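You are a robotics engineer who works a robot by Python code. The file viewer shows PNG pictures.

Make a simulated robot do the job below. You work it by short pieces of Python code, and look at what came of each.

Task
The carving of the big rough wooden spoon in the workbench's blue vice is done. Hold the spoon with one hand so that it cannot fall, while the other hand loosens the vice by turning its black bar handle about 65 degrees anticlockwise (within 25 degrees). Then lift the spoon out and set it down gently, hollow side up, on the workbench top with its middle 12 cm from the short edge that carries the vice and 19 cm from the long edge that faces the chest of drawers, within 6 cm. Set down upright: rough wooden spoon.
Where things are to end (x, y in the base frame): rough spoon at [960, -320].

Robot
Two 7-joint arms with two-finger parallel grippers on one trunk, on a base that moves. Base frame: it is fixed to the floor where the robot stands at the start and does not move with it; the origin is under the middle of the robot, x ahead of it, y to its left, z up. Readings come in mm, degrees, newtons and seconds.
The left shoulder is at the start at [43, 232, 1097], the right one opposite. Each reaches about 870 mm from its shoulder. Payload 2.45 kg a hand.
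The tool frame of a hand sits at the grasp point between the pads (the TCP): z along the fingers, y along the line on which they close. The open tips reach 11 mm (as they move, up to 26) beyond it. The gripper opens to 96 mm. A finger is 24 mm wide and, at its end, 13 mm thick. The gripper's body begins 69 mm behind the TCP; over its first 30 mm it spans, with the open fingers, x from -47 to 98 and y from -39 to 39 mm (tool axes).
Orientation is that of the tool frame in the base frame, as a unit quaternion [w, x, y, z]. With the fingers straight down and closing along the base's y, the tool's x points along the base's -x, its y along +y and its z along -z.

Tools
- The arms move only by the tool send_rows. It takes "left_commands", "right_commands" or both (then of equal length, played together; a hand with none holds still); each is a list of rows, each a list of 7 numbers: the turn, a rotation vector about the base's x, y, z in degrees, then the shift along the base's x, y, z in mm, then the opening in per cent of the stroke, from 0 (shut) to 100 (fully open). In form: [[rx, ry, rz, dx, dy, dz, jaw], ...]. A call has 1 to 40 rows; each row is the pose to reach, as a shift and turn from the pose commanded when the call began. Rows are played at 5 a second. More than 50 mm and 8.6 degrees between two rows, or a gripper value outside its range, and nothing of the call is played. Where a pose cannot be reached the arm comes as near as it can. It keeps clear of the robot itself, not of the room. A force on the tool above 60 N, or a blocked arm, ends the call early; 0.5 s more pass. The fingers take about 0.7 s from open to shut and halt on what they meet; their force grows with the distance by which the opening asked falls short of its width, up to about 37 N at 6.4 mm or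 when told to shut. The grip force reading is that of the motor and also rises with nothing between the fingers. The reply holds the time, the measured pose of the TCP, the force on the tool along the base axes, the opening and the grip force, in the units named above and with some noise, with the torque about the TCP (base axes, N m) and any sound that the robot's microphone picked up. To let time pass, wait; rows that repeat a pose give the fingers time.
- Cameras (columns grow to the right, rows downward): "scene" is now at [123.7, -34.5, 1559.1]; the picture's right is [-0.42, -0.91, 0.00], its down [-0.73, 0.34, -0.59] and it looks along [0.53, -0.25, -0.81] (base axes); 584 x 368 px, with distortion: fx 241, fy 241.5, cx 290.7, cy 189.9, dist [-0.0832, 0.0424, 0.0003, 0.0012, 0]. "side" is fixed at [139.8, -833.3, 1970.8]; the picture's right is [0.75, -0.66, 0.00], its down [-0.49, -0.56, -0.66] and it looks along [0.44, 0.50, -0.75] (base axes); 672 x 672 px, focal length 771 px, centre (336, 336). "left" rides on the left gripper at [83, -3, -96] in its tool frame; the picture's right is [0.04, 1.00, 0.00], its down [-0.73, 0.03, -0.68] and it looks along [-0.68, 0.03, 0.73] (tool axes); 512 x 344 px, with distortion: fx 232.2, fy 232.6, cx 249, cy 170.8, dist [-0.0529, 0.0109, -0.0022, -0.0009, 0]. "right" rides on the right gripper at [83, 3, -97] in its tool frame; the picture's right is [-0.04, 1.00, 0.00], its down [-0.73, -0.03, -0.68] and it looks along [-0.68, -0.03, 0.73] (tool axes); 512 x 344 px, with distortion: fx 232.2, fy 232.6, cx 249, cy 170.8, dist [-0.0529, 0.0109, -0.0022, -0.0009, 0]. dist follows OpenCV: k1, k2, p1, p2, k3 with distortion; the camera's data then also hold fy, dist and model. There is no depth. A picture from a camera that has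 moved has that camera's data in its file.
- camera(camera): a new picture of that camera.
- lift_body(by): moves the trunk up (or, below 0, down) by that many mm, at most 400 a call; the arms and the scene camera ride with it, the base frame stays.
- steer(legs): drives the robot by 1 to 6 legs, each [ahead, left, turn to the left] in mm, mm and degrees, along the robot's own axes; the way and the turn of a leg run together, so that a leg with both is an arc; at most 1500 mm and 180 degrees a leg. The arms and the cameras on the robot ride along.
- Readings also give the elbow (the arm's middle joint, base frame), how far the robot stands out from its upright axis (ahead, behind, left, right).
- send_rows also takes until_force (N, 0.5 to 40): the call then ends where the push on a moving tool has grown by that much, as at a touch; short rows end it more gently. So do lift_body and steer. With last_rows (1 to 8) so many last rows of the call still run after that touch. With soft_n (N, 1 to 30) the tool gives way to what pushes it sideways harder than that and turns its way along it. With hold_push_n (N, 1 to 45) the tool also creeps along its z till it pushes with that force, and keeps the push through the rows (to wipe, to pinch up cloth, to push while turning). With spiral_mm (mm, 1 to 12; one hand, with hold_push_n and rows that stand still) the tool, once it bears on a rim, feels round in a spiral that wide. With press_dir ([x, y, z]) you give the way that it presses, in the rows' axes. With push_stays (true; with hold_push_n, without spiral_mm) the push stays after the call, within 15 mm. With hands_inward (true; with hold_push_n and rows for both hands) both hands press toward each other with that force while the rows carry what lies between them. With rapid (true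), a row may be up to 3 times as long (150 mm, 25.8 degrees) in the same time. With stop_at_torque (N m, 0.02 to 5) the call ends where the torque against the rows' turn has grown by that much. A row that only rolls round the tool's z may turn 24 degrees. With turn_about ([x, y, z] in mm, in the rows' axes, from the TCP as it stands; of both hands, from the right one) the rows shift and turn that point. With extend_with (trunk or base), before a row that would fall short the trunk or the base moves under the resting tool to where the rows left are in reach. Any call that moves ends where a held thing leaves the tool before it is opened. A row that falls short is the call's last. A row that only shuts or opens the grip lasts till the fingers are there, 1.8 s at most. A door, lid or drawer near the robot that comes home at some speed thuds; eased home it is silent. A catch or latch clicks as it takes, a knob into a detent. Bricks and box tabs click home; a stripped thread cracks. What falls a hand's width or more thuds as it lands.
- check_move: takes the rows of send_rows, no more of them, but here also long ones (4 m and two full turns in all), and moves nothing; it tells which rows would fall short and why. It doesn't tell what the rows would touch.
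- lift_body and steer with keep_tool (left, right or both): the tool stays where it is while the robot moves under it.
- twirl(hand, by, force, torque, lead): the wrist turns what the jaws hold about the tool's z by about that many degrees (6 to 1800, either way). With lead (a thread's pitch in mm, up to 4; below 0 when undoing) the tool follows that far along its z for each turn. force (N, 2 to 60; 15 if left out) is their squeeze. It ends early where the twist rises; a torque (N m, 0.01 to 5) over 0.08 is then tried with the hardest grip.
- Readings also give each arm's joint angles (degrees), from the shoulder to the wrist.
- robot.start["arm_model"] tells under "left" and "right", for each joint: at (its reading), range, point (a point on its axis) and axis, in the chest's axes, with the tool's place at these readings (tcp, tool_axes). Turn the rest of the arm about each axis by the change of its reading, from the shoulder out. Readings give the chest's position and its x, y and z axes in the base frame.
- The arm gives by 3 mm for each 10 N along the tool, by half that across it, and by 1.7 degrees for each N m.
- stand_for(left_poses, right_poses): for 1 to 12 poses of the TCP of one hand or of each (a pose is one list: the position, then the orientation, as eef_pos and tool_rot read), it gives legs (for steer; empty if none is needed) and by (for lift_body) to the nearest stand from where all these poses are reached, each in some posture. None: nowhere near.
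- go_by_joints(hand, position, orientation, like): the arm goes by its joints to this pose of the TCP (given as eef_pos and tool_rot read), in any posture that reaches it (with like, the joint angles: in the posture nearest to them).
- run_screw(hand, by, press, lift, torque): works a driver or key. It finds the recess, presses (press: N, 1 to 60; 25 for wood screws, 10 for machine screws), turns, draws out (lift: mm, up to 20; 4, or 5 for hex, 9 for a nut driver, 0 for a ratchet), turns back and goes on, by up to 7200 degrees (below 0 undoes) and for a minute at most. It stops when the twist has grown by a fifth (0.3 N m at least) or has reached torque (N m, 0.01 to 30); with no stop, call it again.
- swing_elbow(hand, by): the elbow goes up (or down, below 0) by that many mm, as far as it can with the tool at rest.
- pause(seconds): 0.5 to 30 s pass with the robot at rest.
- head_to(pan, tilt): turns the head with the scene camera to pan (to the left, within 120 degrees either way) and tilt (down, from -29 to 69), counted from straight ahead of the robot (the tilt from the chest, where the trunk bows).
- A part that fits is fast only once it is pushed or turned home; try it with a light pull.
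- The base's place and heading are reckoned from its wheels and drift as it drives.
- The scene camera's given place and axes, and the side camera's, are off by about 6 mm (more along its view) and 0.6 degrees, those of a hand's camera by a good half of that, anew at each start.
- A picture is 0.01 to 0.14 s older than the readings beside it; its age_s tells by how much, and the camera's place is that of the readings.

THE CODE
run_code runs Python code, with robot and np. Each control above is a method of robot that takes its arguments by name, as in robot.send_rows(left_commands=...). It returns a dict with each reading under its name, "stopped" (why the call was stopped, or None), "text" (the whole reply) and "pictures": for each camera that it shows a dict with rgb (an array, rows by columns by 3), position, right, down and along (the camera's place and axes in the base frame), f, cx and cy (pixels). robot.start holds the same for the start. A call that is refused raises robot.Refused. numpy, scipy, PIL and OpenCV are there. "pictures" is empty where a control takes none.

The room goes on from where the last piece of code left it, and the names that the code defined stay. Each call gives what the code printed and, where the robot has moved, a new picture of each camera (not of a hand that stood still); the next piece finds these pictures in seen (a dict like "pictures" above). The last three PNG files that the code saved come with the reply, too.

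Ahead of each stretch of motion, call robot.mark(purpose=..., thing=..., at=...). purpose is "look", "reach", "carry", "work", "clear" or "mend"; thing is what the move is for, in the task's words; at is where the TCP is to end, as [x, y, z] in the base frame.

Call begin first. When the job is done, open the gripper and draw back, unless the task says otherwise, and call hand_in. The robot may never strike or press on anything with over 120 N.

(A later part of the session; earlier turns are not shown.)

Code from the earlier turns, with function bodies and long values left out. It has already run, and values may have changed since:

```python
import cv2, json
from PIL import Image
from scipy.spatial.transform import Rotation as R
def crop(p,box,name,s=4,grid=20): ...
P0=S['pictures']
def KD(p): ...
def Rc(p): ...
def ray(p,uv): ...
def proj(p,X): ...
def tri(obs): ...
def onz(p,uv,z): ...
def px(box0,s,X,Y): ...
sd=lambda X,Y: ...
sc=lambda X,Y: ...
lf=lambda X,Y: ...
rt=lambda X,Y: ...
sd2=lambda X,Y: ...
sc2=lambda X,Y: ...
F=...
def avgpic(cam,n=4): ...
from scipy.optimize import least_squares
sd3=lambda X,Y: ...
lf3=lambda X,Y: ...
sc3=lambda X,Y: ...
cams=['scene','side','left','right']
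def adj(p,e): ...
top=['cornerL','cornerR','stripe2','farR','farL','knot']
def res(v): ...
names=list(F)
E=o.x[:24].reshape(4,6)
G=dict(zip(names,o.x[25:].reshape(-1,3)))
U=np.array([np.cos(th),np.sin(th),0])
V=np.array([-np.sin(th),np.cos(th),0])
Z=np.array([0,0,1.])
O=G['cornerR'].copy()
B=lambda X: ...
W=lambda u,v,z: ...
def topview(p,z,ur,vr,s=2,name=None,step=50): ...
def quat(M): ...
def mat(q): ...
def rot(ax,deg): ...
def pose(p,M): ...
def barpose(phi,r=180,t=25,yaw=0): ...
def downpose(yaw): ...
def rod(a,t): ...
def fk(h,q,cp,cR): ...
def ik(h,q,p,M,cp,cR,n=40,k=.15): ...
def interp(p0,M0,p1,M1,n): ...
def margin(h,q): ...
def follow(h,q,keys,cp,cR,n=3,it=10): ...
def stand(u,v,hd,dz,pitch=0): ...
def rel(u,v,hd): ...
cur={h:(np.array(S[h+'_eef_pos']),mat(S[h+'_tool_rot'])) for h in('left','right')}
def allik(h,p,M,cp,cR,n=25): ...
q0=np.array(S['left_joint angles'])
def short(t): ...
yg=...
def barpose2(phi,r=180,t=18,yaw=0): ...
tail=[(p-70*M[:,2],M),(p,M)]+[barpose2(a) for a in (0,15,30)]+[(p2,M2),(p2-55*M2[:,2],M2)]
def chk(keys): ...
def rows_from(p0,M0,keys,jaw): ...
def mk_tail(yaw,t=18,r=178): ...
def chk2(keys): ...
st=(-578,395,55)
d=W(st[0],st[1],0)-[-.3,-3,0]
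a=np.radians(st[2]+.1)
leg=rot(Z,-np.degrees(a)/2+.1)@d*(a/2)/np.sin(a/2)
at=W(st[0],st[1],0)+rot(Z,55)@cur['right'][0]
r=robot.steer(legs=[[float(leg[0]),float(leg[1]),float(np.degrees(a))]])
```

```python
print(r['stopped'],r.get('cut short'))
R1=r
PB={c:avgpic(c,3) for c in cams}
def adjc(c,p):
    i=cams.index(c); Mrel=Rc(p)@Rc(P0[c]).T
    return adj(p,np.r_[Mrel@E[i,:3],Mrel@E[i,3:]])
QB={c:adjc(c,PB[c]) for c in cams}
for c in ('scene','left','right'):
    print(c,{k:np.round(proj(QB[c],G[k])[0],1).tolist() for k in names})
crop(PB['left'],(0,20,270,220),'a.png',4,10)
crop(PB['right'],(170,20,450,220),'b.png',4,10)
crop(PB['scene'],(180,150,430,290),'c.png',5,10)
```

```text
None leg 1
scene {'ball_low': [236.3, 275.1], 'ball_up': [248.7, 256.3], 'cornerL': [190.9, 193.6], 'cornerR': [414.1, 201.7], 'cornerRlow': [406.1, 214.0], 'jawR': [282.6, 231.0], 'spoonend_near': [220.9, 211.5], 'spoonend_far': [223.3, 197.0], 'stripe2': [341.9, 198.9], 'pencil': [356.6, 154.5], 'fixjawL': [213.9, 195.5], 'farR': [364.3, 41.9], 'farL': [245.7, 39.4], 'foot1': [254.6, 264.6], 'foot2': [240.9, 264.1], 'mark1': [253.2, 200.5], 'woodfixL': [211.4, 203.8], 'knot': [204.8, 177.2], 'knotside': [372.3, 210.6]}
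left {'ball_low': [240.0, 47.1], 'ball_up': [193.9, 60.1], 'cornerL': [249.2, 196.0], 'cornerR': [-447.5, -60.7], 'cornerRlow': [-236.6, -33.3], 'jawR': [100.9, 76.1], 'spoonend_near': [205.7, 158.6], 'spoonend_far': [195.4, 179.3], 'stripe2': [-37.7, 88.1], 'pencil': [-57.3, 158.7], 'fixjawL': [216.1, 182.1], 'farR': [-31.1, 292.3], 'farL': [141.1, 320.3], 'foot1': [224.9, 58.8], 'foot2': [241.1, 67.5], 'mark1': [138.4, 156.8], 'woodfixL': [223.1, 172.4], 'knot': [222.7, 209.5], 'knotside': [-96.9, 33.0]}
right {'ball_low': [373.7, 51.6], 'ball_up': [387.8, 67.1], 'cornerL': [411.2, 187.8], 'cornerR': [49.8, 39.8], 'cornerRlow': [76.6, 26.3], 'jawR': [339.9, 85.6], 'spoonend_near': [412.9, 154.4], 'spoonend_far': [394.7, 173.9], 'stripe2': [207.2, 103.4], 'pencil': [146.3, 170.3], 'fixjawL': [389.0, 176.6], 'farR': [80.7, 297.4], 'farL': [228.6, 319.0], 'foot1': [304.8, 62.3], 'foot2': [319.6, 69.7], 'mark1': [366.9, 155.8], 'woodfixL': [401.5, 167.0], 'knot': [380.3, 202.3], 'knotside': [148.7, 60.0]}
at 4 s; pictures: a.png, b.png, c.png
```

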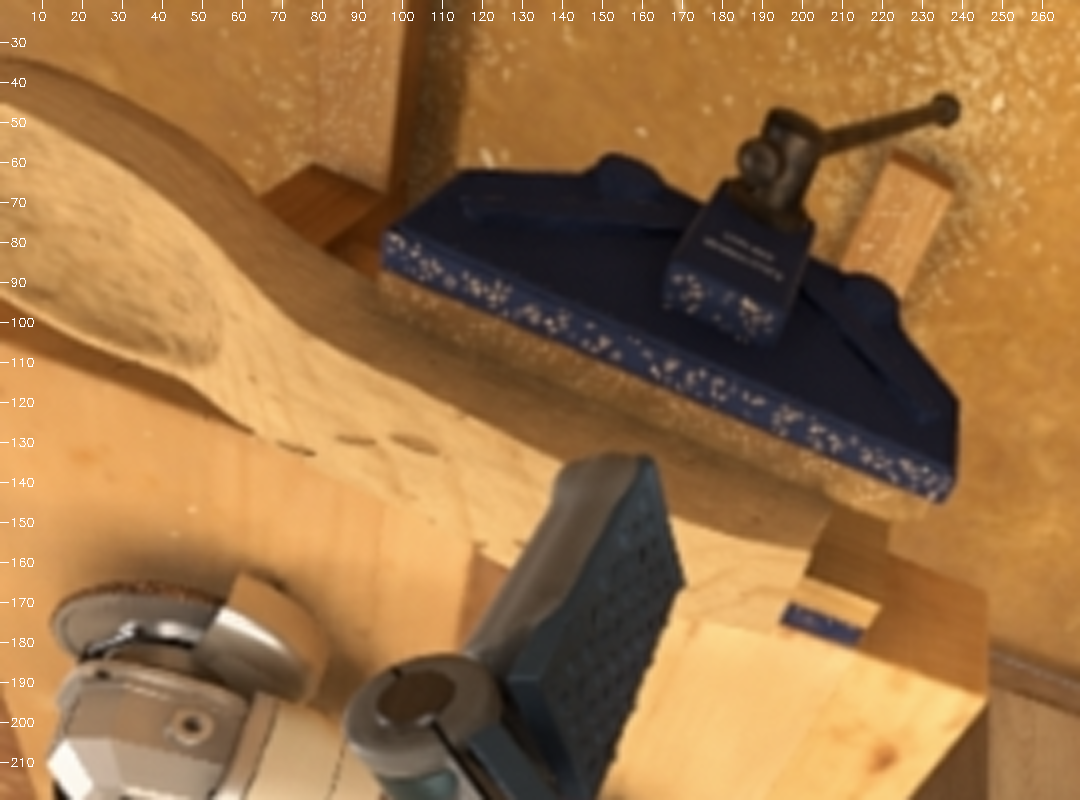

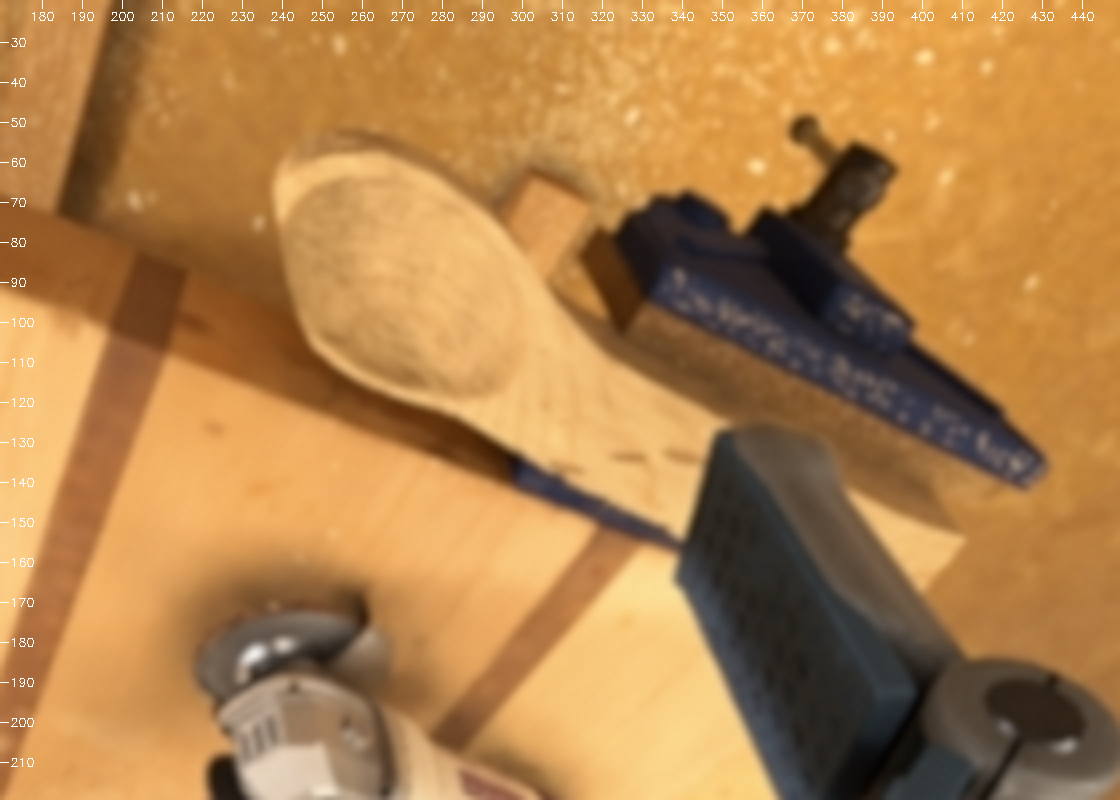

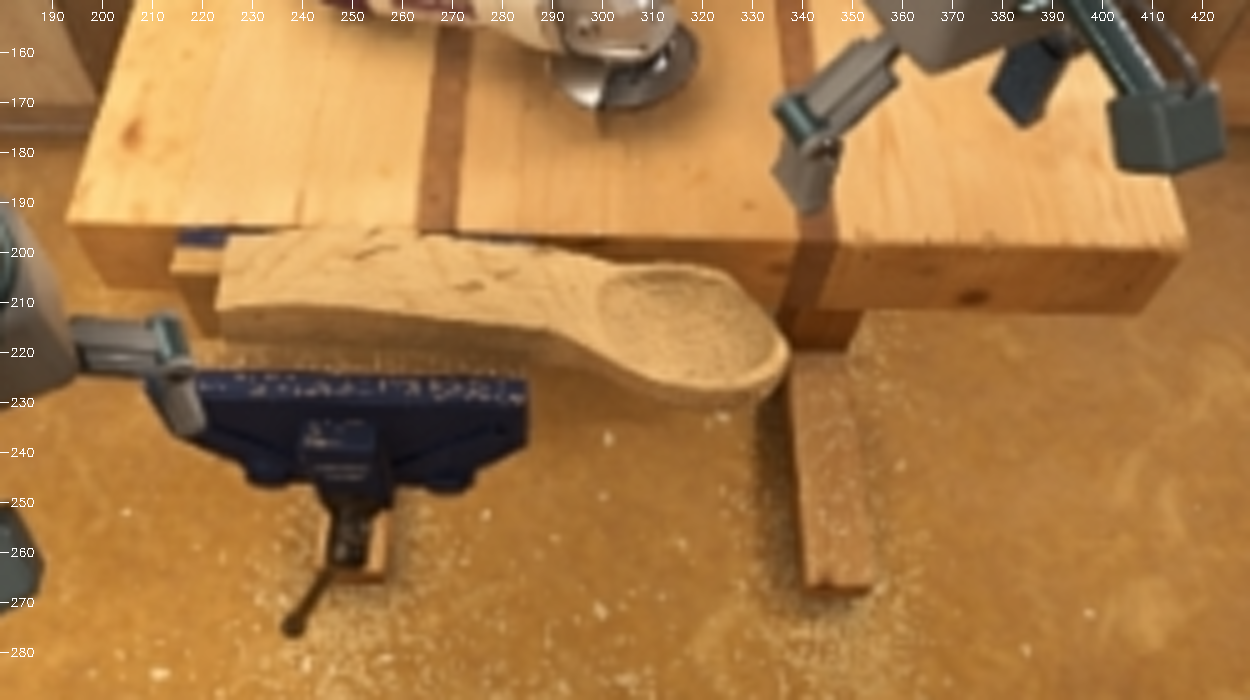

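```python
VW={c:(c,P0[c],0) for c in cams}
VW.update({c+'B':(c,PB[c],1) for c in ('scene','left','right')})
lB=lambda X,Y:px((0,20),4,X,Y); rB=lambda X,Y:px((170,20),4,X,Y); sB=lambda X,Y:px((180,150),5,X,Y)
def add(k,**o): F.setdefault(k,{}).update(o)
add('ball_low',leftB=lB(944,109),rightB=rB(804,131),sceneB=sB(293,626))
add('ball_up',leftB=lB(759,159))
add('cornerL',leftB=lB(987,696),sceneB=sB(67,221))
add('cornerR',sceneB=sB(1188,248),rightB=(44.5,44),side=sd2(741,679))
add('cornerRlow',sceneB=sB(1141,316))
add('jawR',leftB=lB(383,228),rightB=rB(672,264),sceneB=sB(528,405))
add('spoonend_near',leftB=lB(811,549),rightB=rB(965,537),sceneB=sB(215,308))
add('spoonend_far',sceneB=sB(229,236))
add('stripe2',rightB=rB(140,340),sceneB=sB(818,242))
add('fixjawL',leftB=lB(858,647),sceneB=sB(180,227))
add('woodfixL',leftB=lB(883,604),sceneB=sB(169,271))
add('knot',leftB=lB(884,757),sceneB=sB(132,132))
add('knotside',sceneB=sB(973,297))
add('mark1',sceneB=sB(384,253))
add('mark2',side=sd(561,292),leftB=lB(355,440),rightB=rB(629,457),sceneB=sB(510,273))
add('mark3',side=sd(509,296),leftB=lB(413,444),rightB=rB(682,457),sceneB=sB(478,281),scene=sc3(476,285),right=rt(597,658))
add('mark4',side=sd(622,279),leftB=lB(296,449),rightB=rB(567,467))
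add('foot1',leftB=lB(890,158)); add('foot2',leftB=lB(952,192))
add('guard',side=sd(775,143),leftB=lB(240,573),rightB=rB(363,594),sceneB=sB(602,133))
def adjl(p,e,drift=None):
    M=Rc(p); q=adj(p,np.r_[M@e[:3],M@e[3:]])
    if drift is not None:
        Rz=rot(Z,drift[2]); c=np.array([254.5,-492.3,0])
        for k in('right','down','along'): q[k]=Rz@q[k]
        q['position']=Rz@(q['position']-c)+c+[drift[0],drift[1],0]
    return q
def fproj(q,X):
    c=(X-q['position'])@np.stack([q['right'],q['down'],q['along']],1); x=c[:,0]/c[:,2];y=c[:,1]/c[:,2]
    k1,k2,p1,p2,k3=q.get('dist',np.zeros(5)); r2=x*x+y*y; s=1+k1*r2+k2*r2*r2
    return np.c_[q['f']*(x*s+2*p1*x*y+p2*(r2+2*x*x))+q['cx'],q.get('fy',q['f'])*(y*s+p1*(r2+2*y*y)+2*p2*x*y)+q['cy']]
def bundle(show=True):
    global G,EL,DR,QV,HT
    names=list(F); idx={k:i for i,k in enumerate(names)}
    X0=np.array([tri([(VW[c][1],uv) for c,uv in F[k].items()])[0] for k in names])
    ob={w:([idx[k] for k in names if w in F[k]],np.array([F[k][w] for k in names if w in F[k]])) for w in VW}
    def views(v): return {w:adjl(p,v[:24].reshape(4,6)[cams.index(c)],v[25:28] if ep==0 else None) for w,(c,p,ep) in VW.items()}
    def res(v):
        E=v[:24].reshape(4,6);X=v[28:].reshape(-1,3);h=v[24];r=[v[25:28]/[10,10,1]]
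        for i in range(4):
            s=1 if i<2 else .55; r+=[E[i,:3]/(.4*s),E[i,3:]/(np.array([4,4,7])*s)]
        for w,q in views(v).items():
            e=((fproj(q,X[ob[w][0]])-ob[w][1])/.6).ravel(); r.append(e/(1+(e/2)**2)**.25)
        g=dict(zip(names,X)); r.append([(g[k][2]-h)/1.5 for k in top])
        a=g['cornerL']-g['cornerR'];b=g['farR']-g['cornerR']
        r+=[[a@b/np.linalg.norm(a)/2],(g['farL']-g['farR']-a)/2]
        return np.concatenate(r)
    o=least_squares(res,np.r_[np.zeros(24),888,np.zeros(3),X0.ravel()])
    EL=o.x[:24].reshape(4,6);DR=o.x[25:28];HT=o.x[24];G=dict(zip(names,o.x[28:].reshape(-1,3)));QV=views(o.x)
    global U,V,O
    a=G['cornerL']-G['cornerR'];a[2]=0;V=a/np.linalg.norm(a);U=np.cross(V,Z);O=G['cornerR']*[1,1,0]
    print(np.round(EL,2).tolist(),'drift',np.round(DR,2).tolist(),'top',HT,'ang',np.degrees(np.arctan2(U[1],U[0])))
    if show:
      for k in names: print(k,G[k],B(G[k]),{c:np.round(proj(QV[c],G[k])[0]-uv,1).tolist() for c,uv in F[k].items() if np.abs(proj(QV[c],G[k])[0]-uv).max()>.9})
bundle()
Image.fromarray(np.vstack([topview(QV[c],930,(-140,10),(240,700),2.2,step=20) for c in ('rightB','sceneB','leftB')])).save('a.png')
Image.fromarray(np.vstack([topview(QV[c],HT,(-140,10),(240,700),2.2,step=20) for c in ('rightB','sceneB','leftB')])).save('b.png')
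```

```text
[[-0.64, 0.03, -0.04, 1.45, 2.82, 6.33], [0.1, 0.03, -0.07, 2.42, -0.65, 3.18], [-0.6, -0.01, 0.36, 1.92, 0.31, -11.32], [-0.12, -0.01, 0.01, -1.16, 0.62, 9.26]] drift [6.3, -6.58, 0.58] top 883.7976719383579 ang 30.78740358485898
ball_low [472.4 -81.2 561.4] [-176.7  632.8  561.4] {'right': [0.1, 1.1]}
ball_up [ 515.2 -153.4  790.2] [-176.9  548.9  790.2] {}
cornerL [559.5 118.  882.6] [ -0.  759.3 882.6] {}
cornerR [ 948.1 -534.3  883.3] [  0.    0.  883.3] {'left': [-0.2, 1.2], 'side': [-3.0, 2.8]}
cornerRlow [ 949.5 -537.8  795.7] [ -0.6  -3.7 795.7] {}
jawR [ 616.3 -221.4  881.1] [-124.9  438.7  881.1] {}
spoonend_near [550.2 -41.4 924.1] [-89.5 627.2 924.1] {}
spoonend_far [591.7 -16.1 930.7] [-40.9 627.7 930.7] {}
stripe2 [ 818.  -321.9  884.8] [ -3.1 249.2 884.8] {}
pencil [1027.5 -281.6  890.1] [197.5 176.5 890.1] {}
fixjawL [596.   45.  884.4] [ -5.9 677.9 884.4] {}
farR [1977.    76.4  884. ] [1196.5   -2.   884. ] {}
farL [1589.2  726.5  882.9] [1196.1  755.1  882.9] {}
foot1 [644.   33.3  64.6] [ 29.3 643.4  64.6] {'left': [-0.1, 1.1], 'right': [1.2, 0.5]}
foot2 [597.7 103.8  72.5] [ 25.6 727.6  72.5] {}
mark1 [ 627.3 -109.7  943.8] [-58.3 529.1 943.8] {'scene': [1.0, -0.6], 'right': [0.9, -0.5]}
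woodfixL [566.5  27.6 885.5] [-40.2 678.1 885.5] {}
knot [637.1 128.3 885.2] [ 72.  728.5 885.2] {'left': [1.0, -0.3]}
knotside [ 878.8 -426.1  818.9] [ -4.2 128.5 818.9] {}
mark2 [ 664.6 -176.1  926. ] [-60.2 452.9 926. ] {}
mark3 [ 646.1 -163.5  926.2] [-69.7 473.2 926.2] {'sceneB': [-0.9, 1.1]}
mark4 [ 689.2 -186.   925.1] [-44.2 431.8 925.1] {}
guard [ 809.8 -155.5  898.9] [ 75.  396.3 898.9] {'rightB': [0.7, -1.0]}
at 4 s; pictures: a.png, b.png
```

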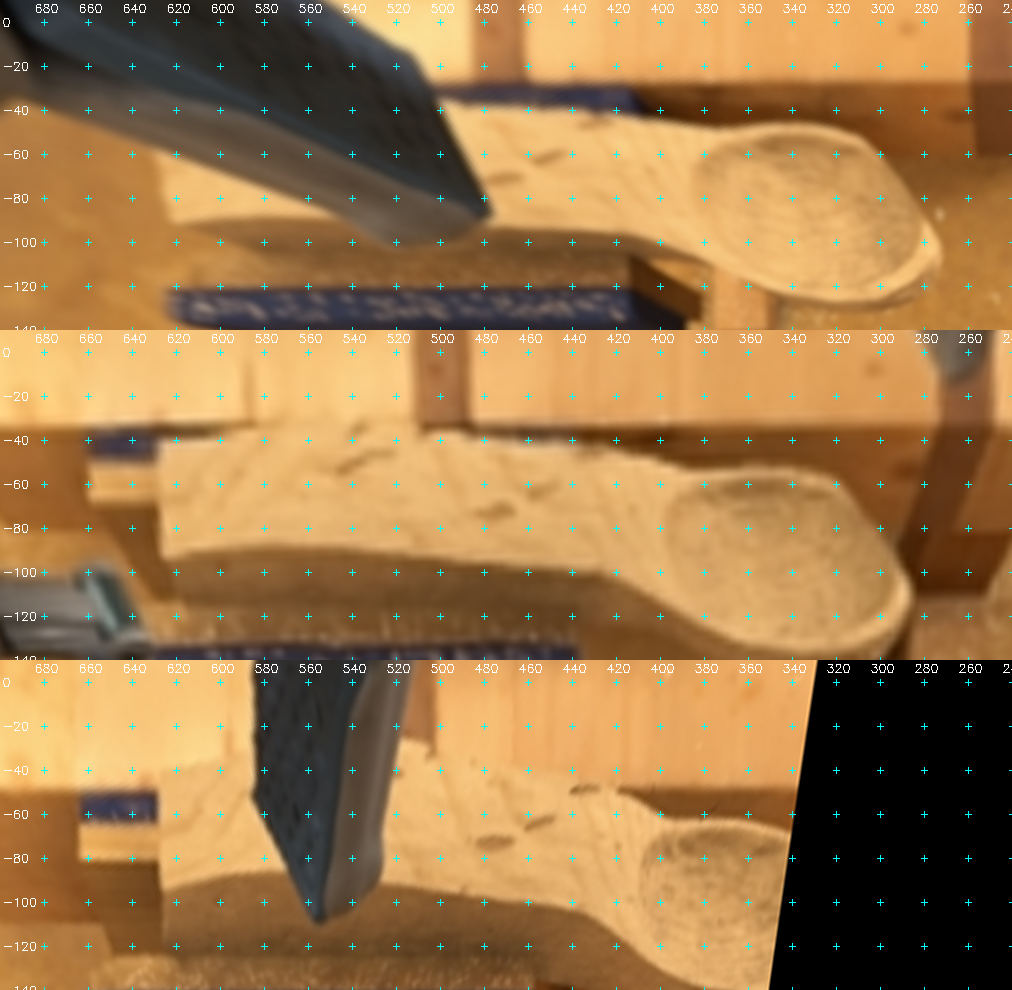

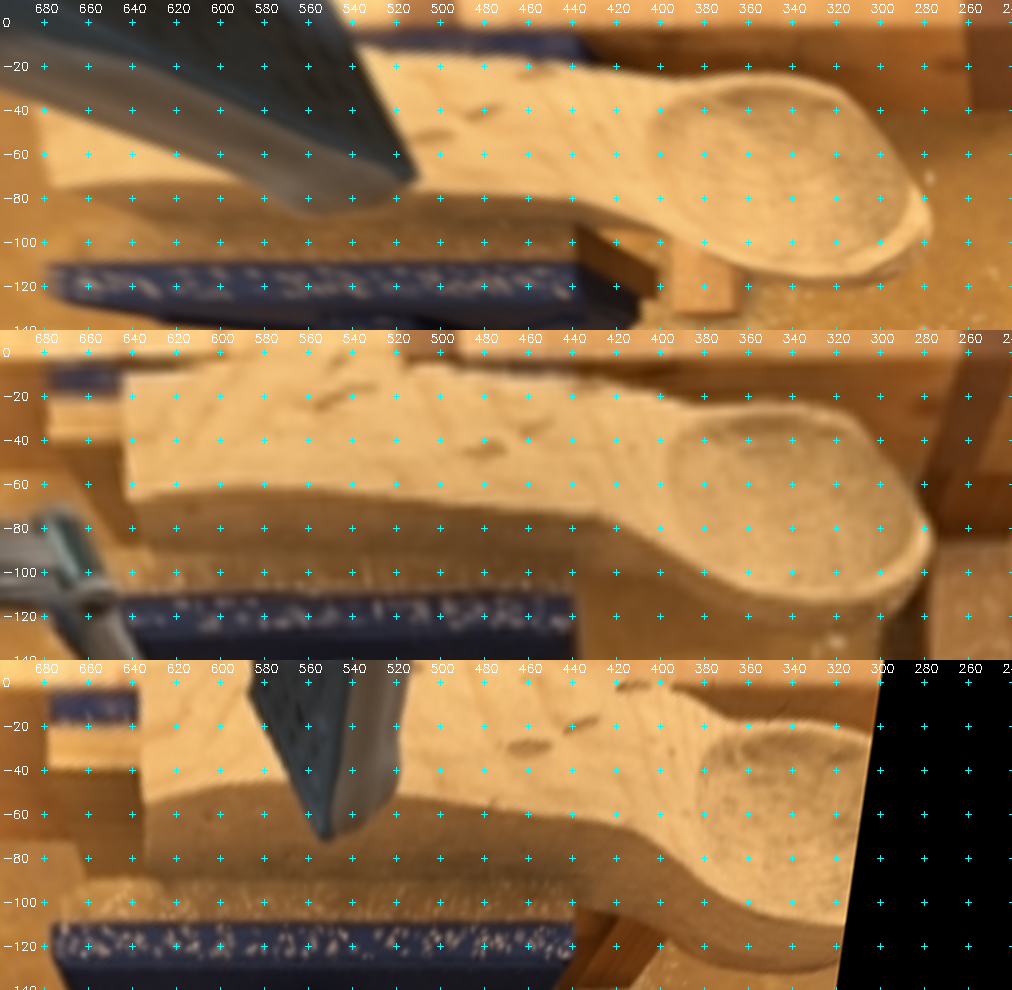

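```python
def state(r,h): return np.array(r[h+'_eef_pos']),mat(r[h+'_tool_rot'])
def overlay(q,pts,box,s=4,col=(0,255,0),im=None):
    if im is None: im=cv2.resize(np.ascontiguousarray(q['rgb'][box[1]:box[3],box[0]:box[2]]),None,fx=s,fy=s,interpolation=cv2.INTER_CUBIC)
    for uv in proj(q,pts): cv2.drawMarker(im,(int((uv[0]-box[0]+.5)*s),int((uv[1]-box[1]+.5)*s)),col,0,9,1)
    return im
ims=[]
for h in('left','right'):
    p,M=state(R1,h); pts=[p+M@[x,y,z] for x in(-12,12) for y in(-48,48) for z in (11,-26)]
    ims.append(overlay(QV[h+'B'],pts,(100,115,420,240),3))
Image.fromarray(np.vstack(ims)).save('a.png')
cur={h:state(R1,h) for h in('left','right')}
print(B(np.array([254.5,-492.3,0])),B(cur['left'][0]),B(cur['right'][0]))
bl,bu=B(G['ball_low']),B(G['ball_up']); d=(bl-bu)/np.linalg.norm(bl-bu); s=(558.3-bu[1])/d[1]
print('hub',bu+s*d,s,np.degrees(np.arctan2(d[1],-d[2])),np.linalg.norm(bl-bu))
HUB=W(*(bu+25*d)); PH0=-np.degrees(np.arctan2(d[1],-d[2]))
f=lambda p,M:(p,M)
for yaw in(0,-6,-12):
  for lft in (0,30):
    tl=mk_tail(yaw)
    keys=[(p_+lft*V*np.sin(np.pi*(i+1)/20),M_) for i,(p_,M_) in enumerate(interp(*cur['left'],*tl[0],20))]
    print(yaw,lft,chk(keys+tl[1:]))
YG=90+np.degrees(np.arctan2(U[1],U[0]))
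keys=[(W(-65,470,1000),downpose(YG)),(W(-65,470,915),downpose(YG)),(W(-65,470,1000),downpose(YG)),(W(110,200,1000),downpose(YG+25)),(W(110,200,930),downpose(YG+25))]
print('  R',robot.check_move(right_commands=rows_from(*cur['right'],keys,50))['text'])
```

```text
[-574.4  391.2    0. ] [-266.2  616.6 1118. ] [-137.1  273.1 1166.3]
hub [-176.9  558.3  764.5] 27.37009236588007 20.147553030204442 243.70096952908509
0 0 25 (row 25: the arm would meet the robot's body; short by 22.0 mm and 10.0 degrees; another posture of the arm reaches the last po
0 30 25 (row 25: the arm would meet the robot's body; short by 24.0 mm and 10.0 degrees; another posture of the arm reaches the last po
-6 0 OK
-6 30 OK
-12 0 OK
-12 30 OK
  R every row is in reach
at 4 s; pictures: scene, side, a.png
```

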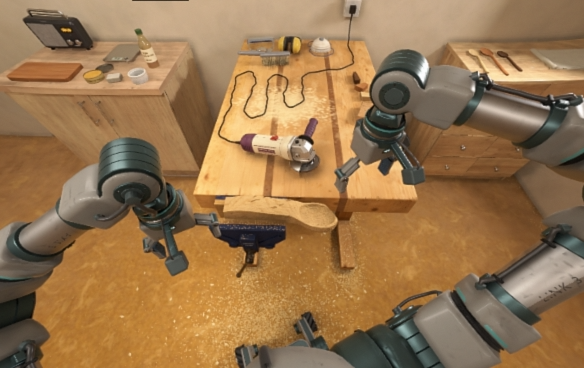

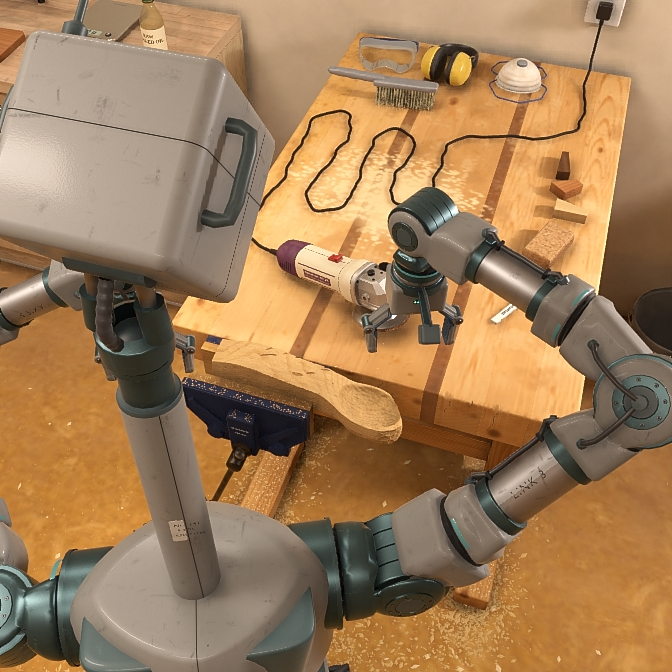

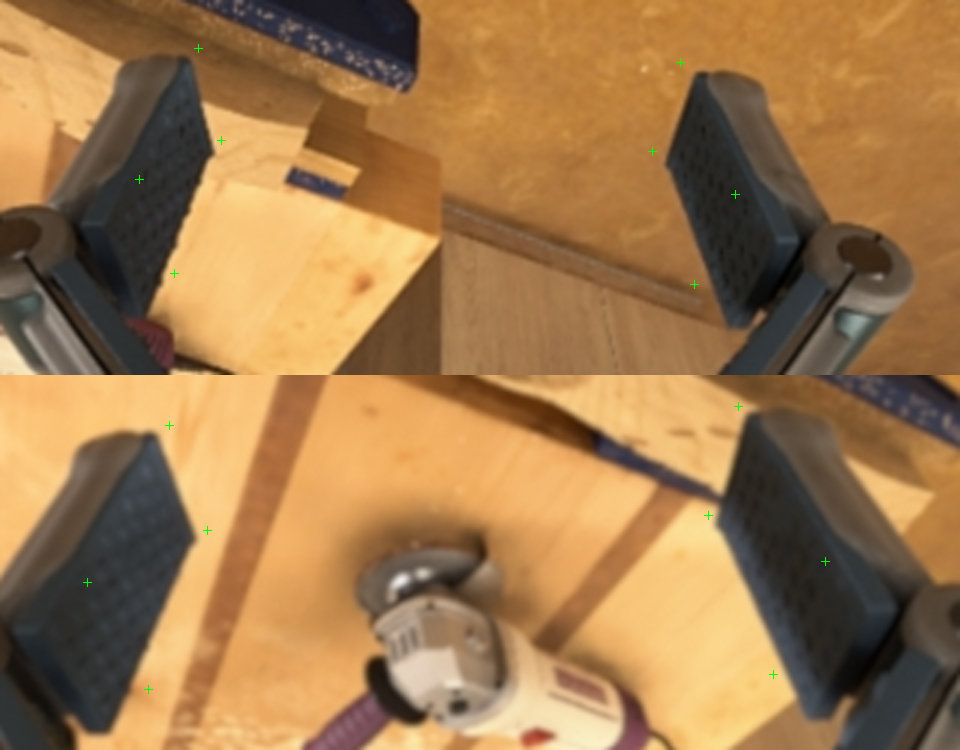

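```python
def ease(n,a=.25):
    t=(np.arange(n)+.5)/n; v=np.minimum(1,np.minimum(t,1-t)/a); v=np.sin(v*np.pi/2); return np.cumsum(v)/v.sum()
def path(p0,M0,p1,M1,n,ctrl=(),a=.25):
    from math import comb
    P=np.array([p0,*ctrl,p1]); k=len(P)-1; ts=np.linspace(0,1,200)
    C=sum(comb(k,i)*(ts**i*(1-ts)**(k-i))[:,None]*P[i] for i in range(k+1))
    L=np.r_[0,np.cumsum(np.linalg.norm(np.diff(C,axis=0),axis=1))]; rv=R.from_matrix(M1@M0.T).as_rotvec()
    return [(np.array([np.interp(s*L[-1],L,C[:,j]) for j in range(3)]),R.from_rotvec(rv*s).as_matrix()@M0) for s in ease(n,a)]
def steps(rows):
    a=np.vstack([np.zeros(7),rows]); d=np.diff(a,axis=0); return np.linalg.norm(d[:,:3],axis=1).max(),np.linalg.norm(d[:,3:6],axis=1).max()
YAW,TILT,RAD=-12,16,178
pg,Mg=barpose2(PH0,RAD,TILT,YAW); ppre=pg-70*Mg[:,2]
n=23
kl=path(*cur['left'],ppre,Mg,n,ctrl=[(cur['left'][0]+ppre)/2+40*V])
kr=path(*cur['right'],W(-65,470,985),downpose(YG),n,ctrl=[W(-70,450,1110)])
L=rows_from(*cur['left'],kl,np.interp(np.arange(n),[0,12],[96,55])); Rr=rows_from(*cur['right'],kr,np.interp(np.arange(n),[0,4],[96,84]))
print(steps(L),steps(Rr)); 
print(min(B(p+M@[x,y,24])[0]*-1 for p,M in kl[10:] for x in(-12,12) for y in(-42,42)))
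c=robot.check_move(left_commands=L,right_commands=Rr); print(c['text'])
if 'short' not in c['text']:
    robot.mark(purpose='reach',thing='rough wooden spoon (right hand) and black bar handle (left hand)',at=[float(x) for x in W(-65,470,915)])
    R2=robot.send_rows(left_commands=L,right_commands=Rr); print(R2['text'])
```

```text
(np.float64(7.286490408782587), np.float64(26.437720457969455)) (np.float64(3.3590568071218057), np.float64(15.544162635729977))
202.56530896039214
every row is in reach
clock: 9.5
left_eef_pos: [417.3, -123.5, 624.1]
left_tool_rot: [-0.224, 0.815, 0.031, 0.533]
left_contact_force: [-0.4, 0.0, 0.0]
left_wrist_torque: [0.0, 0.01, -0.03]
left_finger_gap: 53.1
left_finger_force: 0.1
left_joint angles: [-12.3, 16.3, -26.3, 105.2, -159.7, 11.0, -36.2]
left_elbow: [-33.9, -359.7, 770.3]
right_eef_pos: [648.5, -163.4, 986.6]
right_tool_rot: [-0.001, 0.868, -0.496, 0.002]
right_contact_force: [0.2, 0.4, -0.4]
right_wrist_torque: [0.03, 0.01, 0.0]
right_finger_gap: 80.8
right_finger_force: 0.0
right_joint angles: [-49.0, 146.1, 60.2, 102.2, 116.3, -76.8, -5.3]
right_elbow: [751.5, -458.7, 1255.2]
left joints allow a turn about the tool's z of: [140.0, -160.0]
right joints allow a turn about the tool's z of: [170.0, -170.0]
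trunk travel left (down, up): [-266.0, 301.0]
robot x, y, heading: [254.2, -492.1, 57.2]
stands out: [549.0, 305.0, 386.0, 480.0]
chest position: [268.4, -472.5, 1096.8]
chest axes: [[0.534, 0.8381, -0.1112], [-0.8433, 0.5374, 0.0004], [0.0601, 0.0935, 0.9938]]
head pan, tilt: [-25.0, 54.0]
at 10 s; pictures: scene, right, left, side
```

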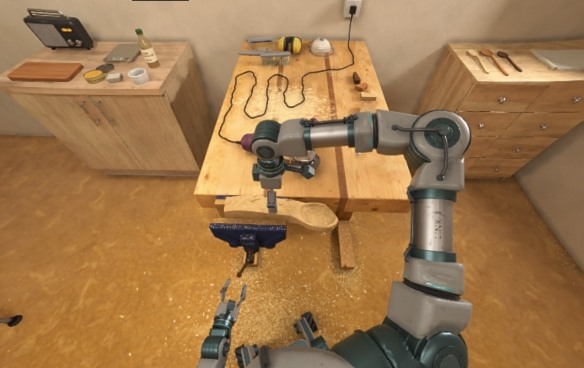

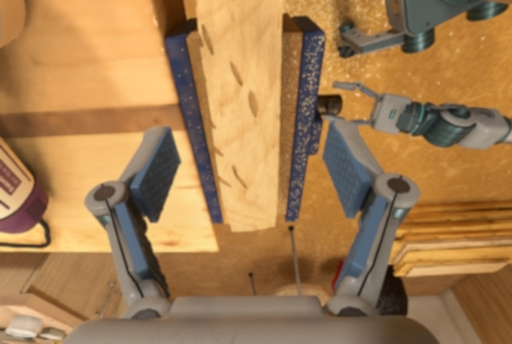

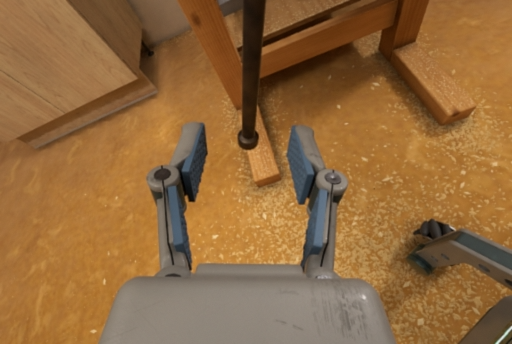

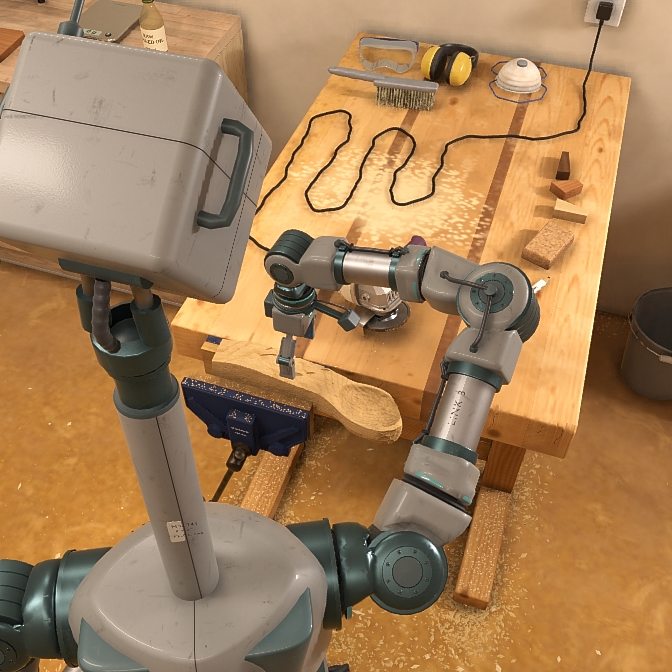

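```python
PC={c:avgpic(c,3) for c in ('scene','left','right')}
QC={c:adjl(PC[c],EL[cams.index(c)]) for c in PC}
pts=[G[k] for k in('mark1','mark2','mark3','mark4','spoonend_near','spoonend_far','cornerL','fixjawL','jawR','ball_up')]
print(proj(QC['right'],pts)); print(proj(QC['left'],[G['ball_low']+(G['ball_up']-G['ball_low'])*s for s in(0,.2,.4,.5)]))
im=crop(PC['right'],(140,0,380,260),'a.png',4,10); Image.fromarray(overlay(QC['right'],pts,(140,0,380,260),4,im=im)).save('a.png')
im=crop(PC['left'],(160,0,340,210),'b.png',5,10); Image.fromarray(overlay(QC['left'],[G['ball_low']+(G['ball_up']-G['ball_low'])*s for s in(0,.2,.4,.5)],(160,0,340,210),5,im=im)).save('b.png')
p,M=state(R2,'left');p2,M2=state(R2,'right')
im=crop(PC['scene'],(190,150,330,330),'c.png',6,10); Image.fromarray(overlay(QC['scene'],[G['ball_low'],G['ball_up']]+[p+M@[x,y,22] for x in(-12,12) for y in(-26.5,26.5)]+[p2+M2@[x,y,15] for x in(-12,12) for y in(53,)],(190,150,330,330),6,im=im)).save('c.png')
```

```text
[[243.  178.8]
 [239.3  76.6]
 [254.7 104.7]
 [210.3  42.3]
 [275.4 225.8]
 [233.6 231.9]
 [218.2 250.3]
 [214.4 223.8]
 [325.3  32.5]
 [333.8 106.5]]
[[245.5 133. ]
 [247.   93.5]
 [249.4  31.8]
 [251.1 -13.6]]
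at 10 s; pictures: a.png, b.png, c.png
```

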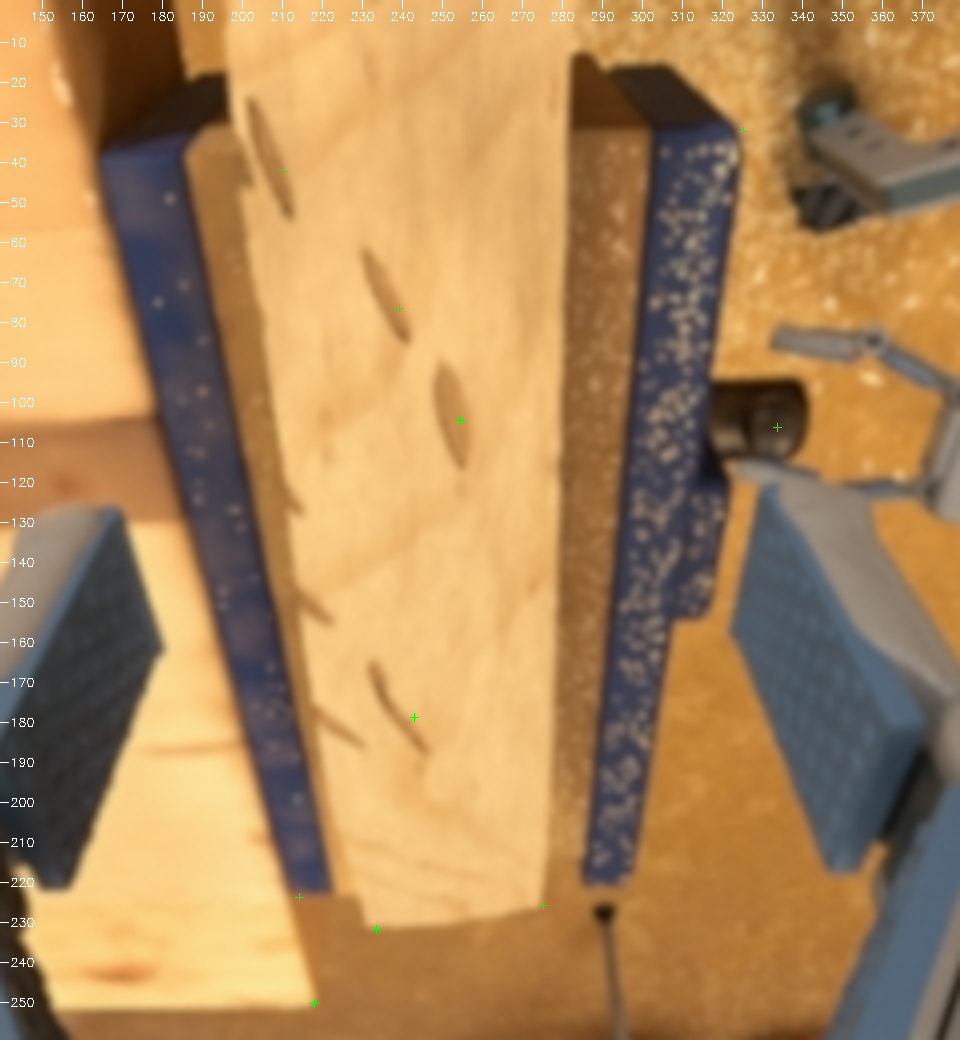

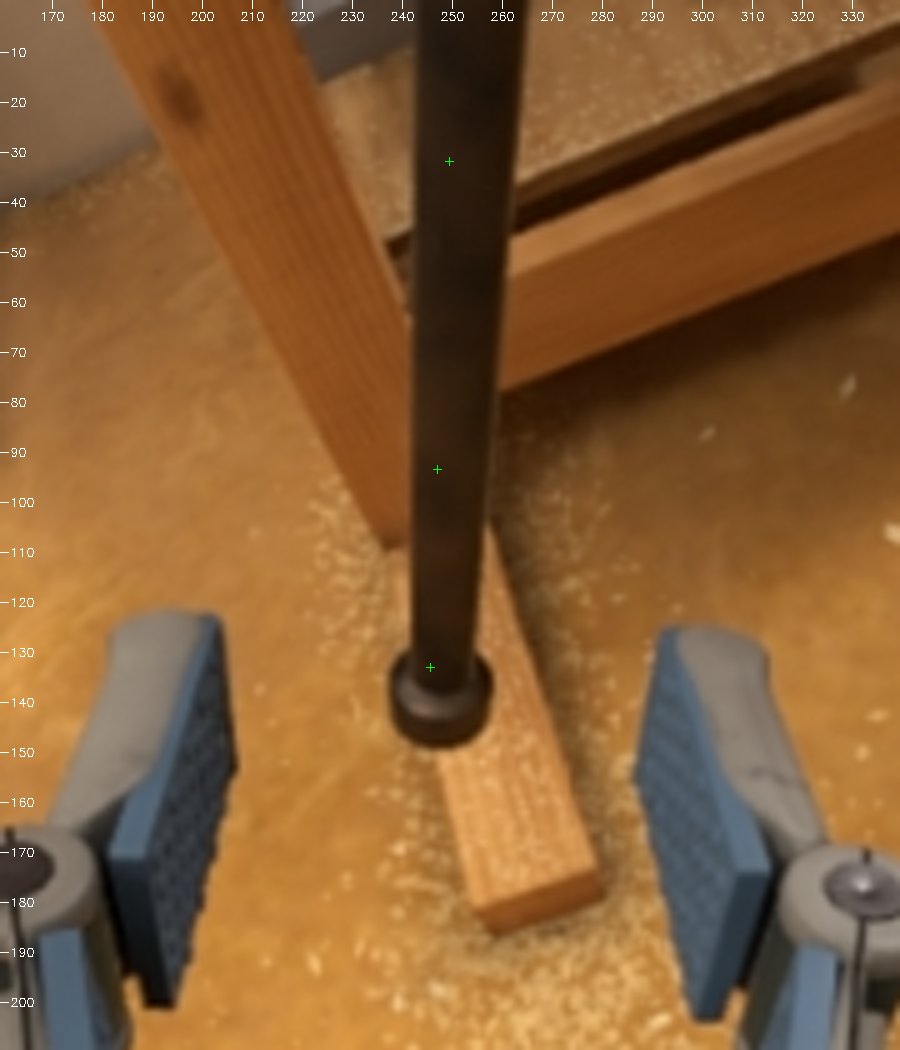

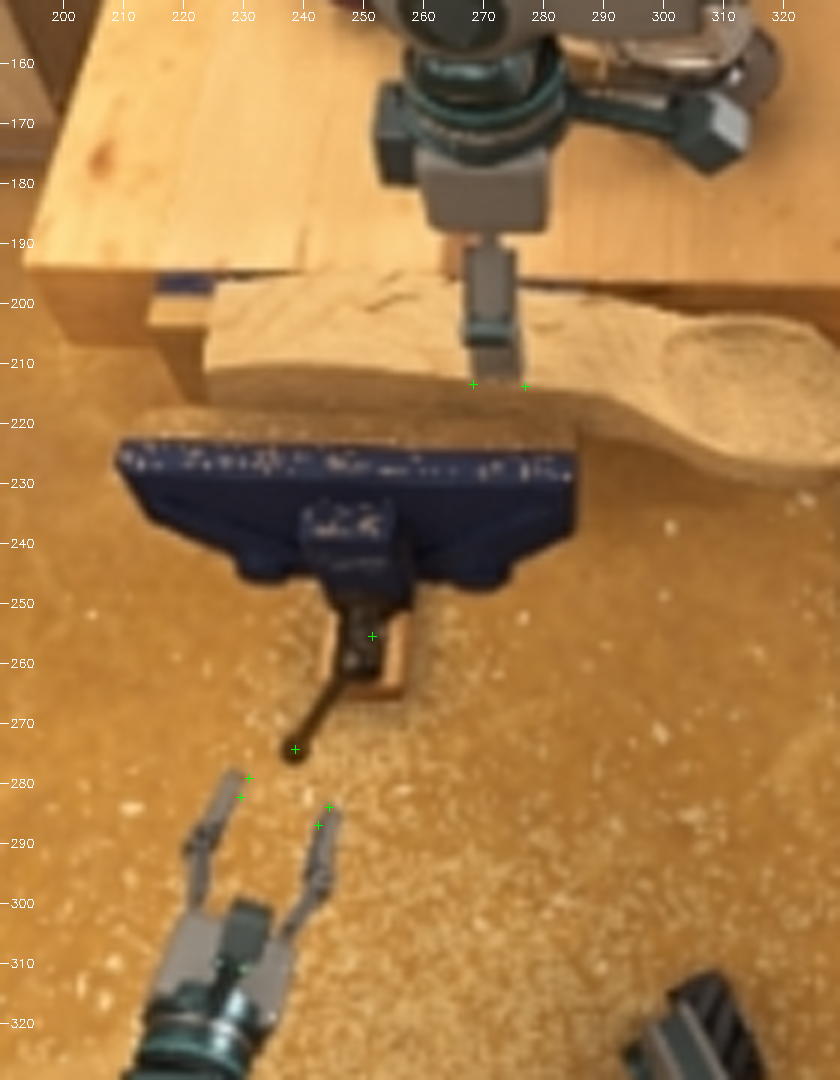

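```python
VW.update({c+'C':(c,PC[c],1) for c in ('scene','left','right')})
rC=lambda X,Y:px((140,0),4,X,Y); lC=lambda X,Y:px((160,0),5,X,Y); sC=lambda X,Y:px((190,150),6,X,Y)
add('ball_low',leftC=lC(441,694),sceneC=sC(294,750))
add('mark1',rightC=rC(395,711)); add('mark2',rightC=rC(386,297)); add('mark3',rightC=rC(451,415)); add('mark4',rightC=rC(271,160))
add('spoonend_near',rightC=rC(541,906),sceneC=sC(203,366)); add('spoonend_far',rightC=rC(364,930),sceneC=sC(217,283))
add('cornerL',rightC=rC(318,1008),sceneC=sC(22,266)); add('jawR',rightC=rC(742,127)); add('ball_up',rightC=rC(778,422)); add('knot',rightC=rC(115,972),sceneC=sC(100,158))
add('foot1',leftC=lC(597,861)); add('foot2',leftC=lC(477,905))
bundle()
bl,bu=B(G['ball_low']),B(G['ball_up']); d=(bl-bu)/np.linalg.norm(bl-bu); PH0=-np.degrees(np.arctan2(d[1],-d[2])); print(PH0,np.linalg.norm(bl-bu))
for uv in (rC(272,400),rC(562,400),rC(285,480),rC(560,480),rC(262,300),rC(566,300)): print(B(onz(QV['rightC'],uv,927)))
print('jaw ends',B(onz(QV['rightC'],rC(652,129),HT)),B(onz(QV['rightC'],rC(582,885),HT)))
hub=bu+25*d; print(hub)
ring=[W(hub[0]+du,hub[1]+15*np.cos(a),hub[2]+15*np.sin(a)) for du in(-14,18) for a in np.arange(0,6.28,.5236)]
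ims=[]
for w in('side','left','leftB','rightB','rightC','right'):
    c=proj(QV[w],W(*hub))[0].astype(int); q=dict(QV[w]); q['rgb']=(255*(q['rgb']/255.)**.6).astype(np.uint8)
    ims.append(overlay(q,ring,(c[0]-20,c[1]-20,c[0]+20,c[1]+20),10))
Image.fromarray(np.vstack([np.hstack(ims[:3]),np.hstack(ims[3:])])).save('a.png')
```

```text
[[-0.69, 0.06, -0.03, 1.17, 3.38, 10.46], [0.01, 0.05, -0.08, 3.21, -0.18, 6.25], [-0.6, -0.02, 0.36, 1.38, -1.62, -8.65], [-0.09, -0.1, 0.03, -0.37, -1.45, 13.92]] drift [6.64, -5.59, 0.63] top 879.6845117913457 ang 30.844402223607737
ball_low [473.2 -80.1 554.2] [-175.3  632.4  554.2] {'rightB': [-0.1, -1.1]}
ball_up [ 516.  -153.6  786.3] [-176.2  547.4  786.3] {}
cornerL [559.3 117.6 879.5] [ -0.  758.  879.5] {'rightC': [-0.9, -0.7]}
cornerR [ 947.9 -533.2  879.5] [  0.    0.  879.5] {'side': [-3.8, 3.1]}
cornerRlow [ 951.4 -537.1  790.9] [  1.   -5.1 790.9] {}
jawR [ 616.6 -220.9  878.1] [-124.4  438.1  878.1] {'leftB': [1.1, -0.0]}
spoonend_near [551.1 -41.1 920.4] [-88.4 626.  920.4] {}
spoonend_far [593.5 -15.  926.5] [-38.6 626.6 926.5] {}
stripe2 [ 818.8 -321.   880.7] [ -2.1 248.4 880.7] {}
pencil [1029.1 -280.6  885.2] [199.2 175.3 885.2] {}
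fixjawL [597.2  45.6 880. ] [ -4.4 676.8 880. ] {}
farR [1975.5   77.1  879.7] [1195.2   -2.9  879.7] {}
farL [1587.6  725.7  878.9] [1194.7  752.9  878.9] {}
foot1 [645.2  33.7  59.8] [ 30.7 641.9  59.8] {'left': [-0.2, 1.2], 'right': [1.1, 0.5]}
foot2 [599.4 104.6  63.9] [ 27.8 726.2  63.9] {}
mark1 [ 629.9 -107.5  937.9] [-54.8 528.5 937.9] {'side': [1.0, -0.2], 'right': [1.1, -0.5]}
woodfixL [567.6  28.2 881.2] [-38.7 677.  881.2] {}
knot [640.2 131.1 879.8] [ 76.4 728.1 879.8] {'left': [1.7, -0.0]}
knotside [ 879.9 -425.5  814.9] [ -3.2 127.4 814.9] {}
mark2 [ 666.  -175.9  922. ] [-58.8 451.3 922. ] {}
mark3 [ 647.2 -163.1  922.4] [-68.5 472.  922.4] {'sceneB': [-0.9, 1.1]}
mark4 [ 690.  -186.   921.7] [-43.4 430.4 921.7] {}
guard [ 809.9 -155.5  896. ] [ 75.1 395.  896. ] {}
-20.121807676442433 247.18117995121378
[-38.5 465.6 927. ]
[-87.2 467.8 927. ]
[-38.3 480.9 927. ]
[-87.5 483.1 927. ]
[-39.7 448.9 927. ]
[-87.2 451.1 927. ]
jaw ends [-107.3  437.6  879.7] [-107.8  674.8  879.7]
[-176.1  556.   762.8]
at 10 s; pictures: a.png
```

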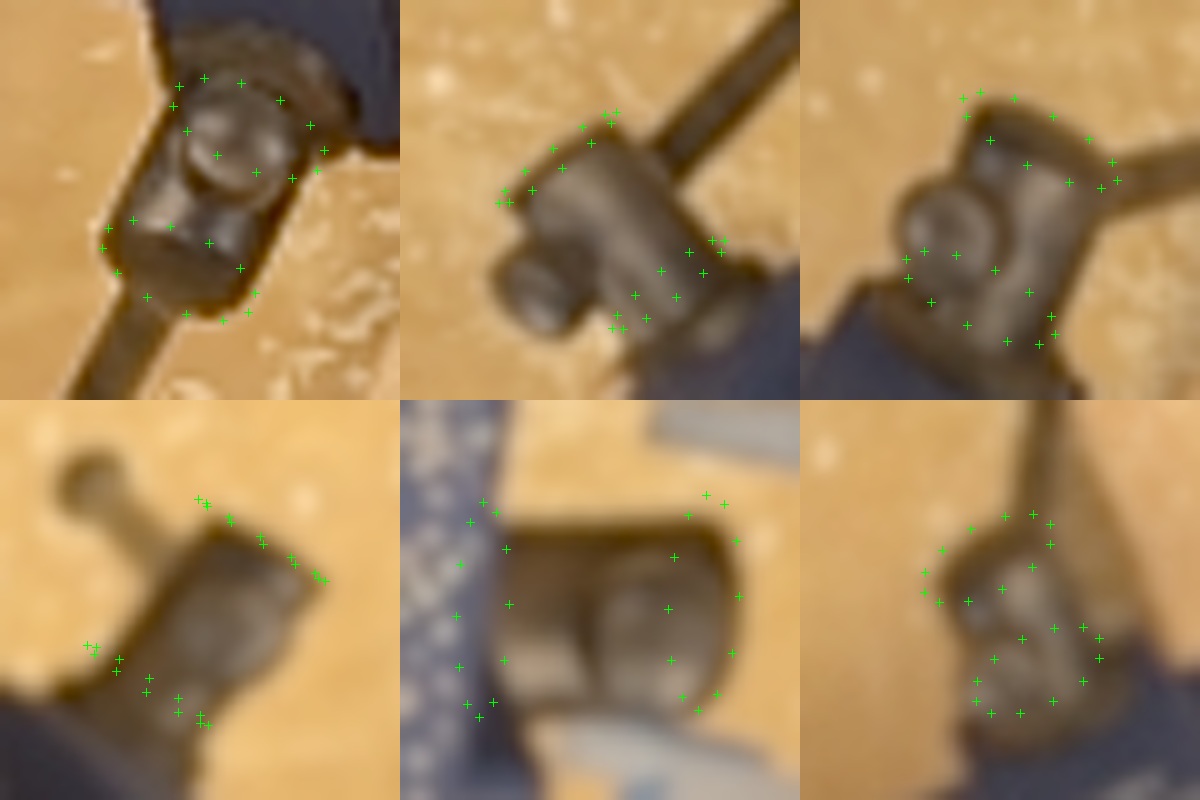

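```python
HUB=W(*(bu+22.5*d)); RAD=185
cur={h:state(R2,h) for h in('left','right')}
cmd={'left':kl[-1],'right':kr[-1]}
print({h:cur[h][0]-cmd[h][0] for h in cur})
pg,Mg=barpose2(PH0,RAD,TILT,YAW); OFF=-3   # bar 3 mm beyond the TCP: mid-pad when shut
pg=pg+OFF*Mg[:,2]
def arc(p,M,angs): return [(HUB+rot(-U,a)@(p-HUB),rot(-U,a)@M) for a in angs]
ks=[(pg,Mg)]+arc(pg,Mg,np.arange(5,71,5)); ks.append((ks[-1][0]-60*ks[-1][1][:,2],ks[-1][1]))
c=robot.check_move(left_commands=rows_from(*cur['left'],ks,30)); print(c['text'])
YG=90+np.degrees(np.arctan2(U[1],U[0])); ps=W(-63.5,470,912); Ms=downpose(YG)
n=8
kl=path(*cur['left'],pg,Mg,n,a=.4); kr=path(*cur['right'],ps,Ms,n,a=.4)
L=rows_from(*cur['left'],kl+[kl[-1]]*5,[55]*n+[55,42,28,16,0]); Rr=rows_from(*cur['right'],kr+[kr[-1]]*5,[84]*n+[70,58,48,0,0])
c2=robot.check_move(left_commands=L,right_commands=Rr); print(c2['text'],steps(L),steps(Rr))
if 'short' not in c['text']+c2['text']:
    robot.mark(purpose='reach',thing='rough wooden spoon (right hand) and black bar handle (left hand)',at=[float(x) for x in ps])
    R3=robot.send_rows(left_commands=L,right_commands=Rr); print(R3['text'])
```

```text
{'left': array([-2.3, -2.1,  1.6]), 'right': array([-3.2,  0.5,  1.6])}
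every row is in reach
every row is in reach (np.float64(0.06143347328430928), np.float64(12.937968881881567)) (np.float64(0.07372678881111536), np.float64(13.079681979148226))
clock: 14.1
left_eef_pos: [477.0, -94.1, 589.9]
left_tool_rot: [-0.227, 0.813, 0.03, 0.535]
left_contact_force: [-0.3, -3.7, 0.1]
left_mean force: [0.15, -0.18, -0.13]
left_wrist_torque: [-0.15, -0.29, 0.03]
left_finger_gap: 11.6
left_finger_force: 37.1
left_joint angles: [-2.1, 8.9, -27.3, 89.6, -143.1, 8.3, -55.1]
left_elbow: [34.5, -330.1, 755.9]
right_eef_pos: [652.9, -163.0, 911.3]
right_tool_rot: [0.003, 0.87, -0.492, -0.006]
right_contact_force: [-2.1, -1.6, 1.3]
right_mean force: [-1.9, -0.82, 0.93]
right_wrist_torque: [-0.41, 0.6, 0.16]
right_finger_gap: 50.4
right_finger_force: 36.6
right_joint angles: [-55.4, 146.0, 56.4, 104.0, 110.3, -68.9, -4.2]
right_elbow: [762.8, -445.7, 1224.8]
left joints allow a turn about the tool's z of: [140.0, -120.0]
right joints allow a turn about the tool's z of: [170.0, -170.0]
trunk travel left (down, up): [-266.0, 301.0]
robot x, y, heading: [254.2, -492.1, 57.2]
stands out: [546.0, 305.0, 341.0, 482.0]
chest position: [268.4, -472.5, 1096.7]
chest axes: [[0.534, 0.8381, -0.1112], [-0.8433, 0.5374, 0.0004], [0.0601, 0.0936, 0.9938]]
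head pan, tilt: [-25.0, 54.0]
at 14 s; pictures: scene, right, left, side
```

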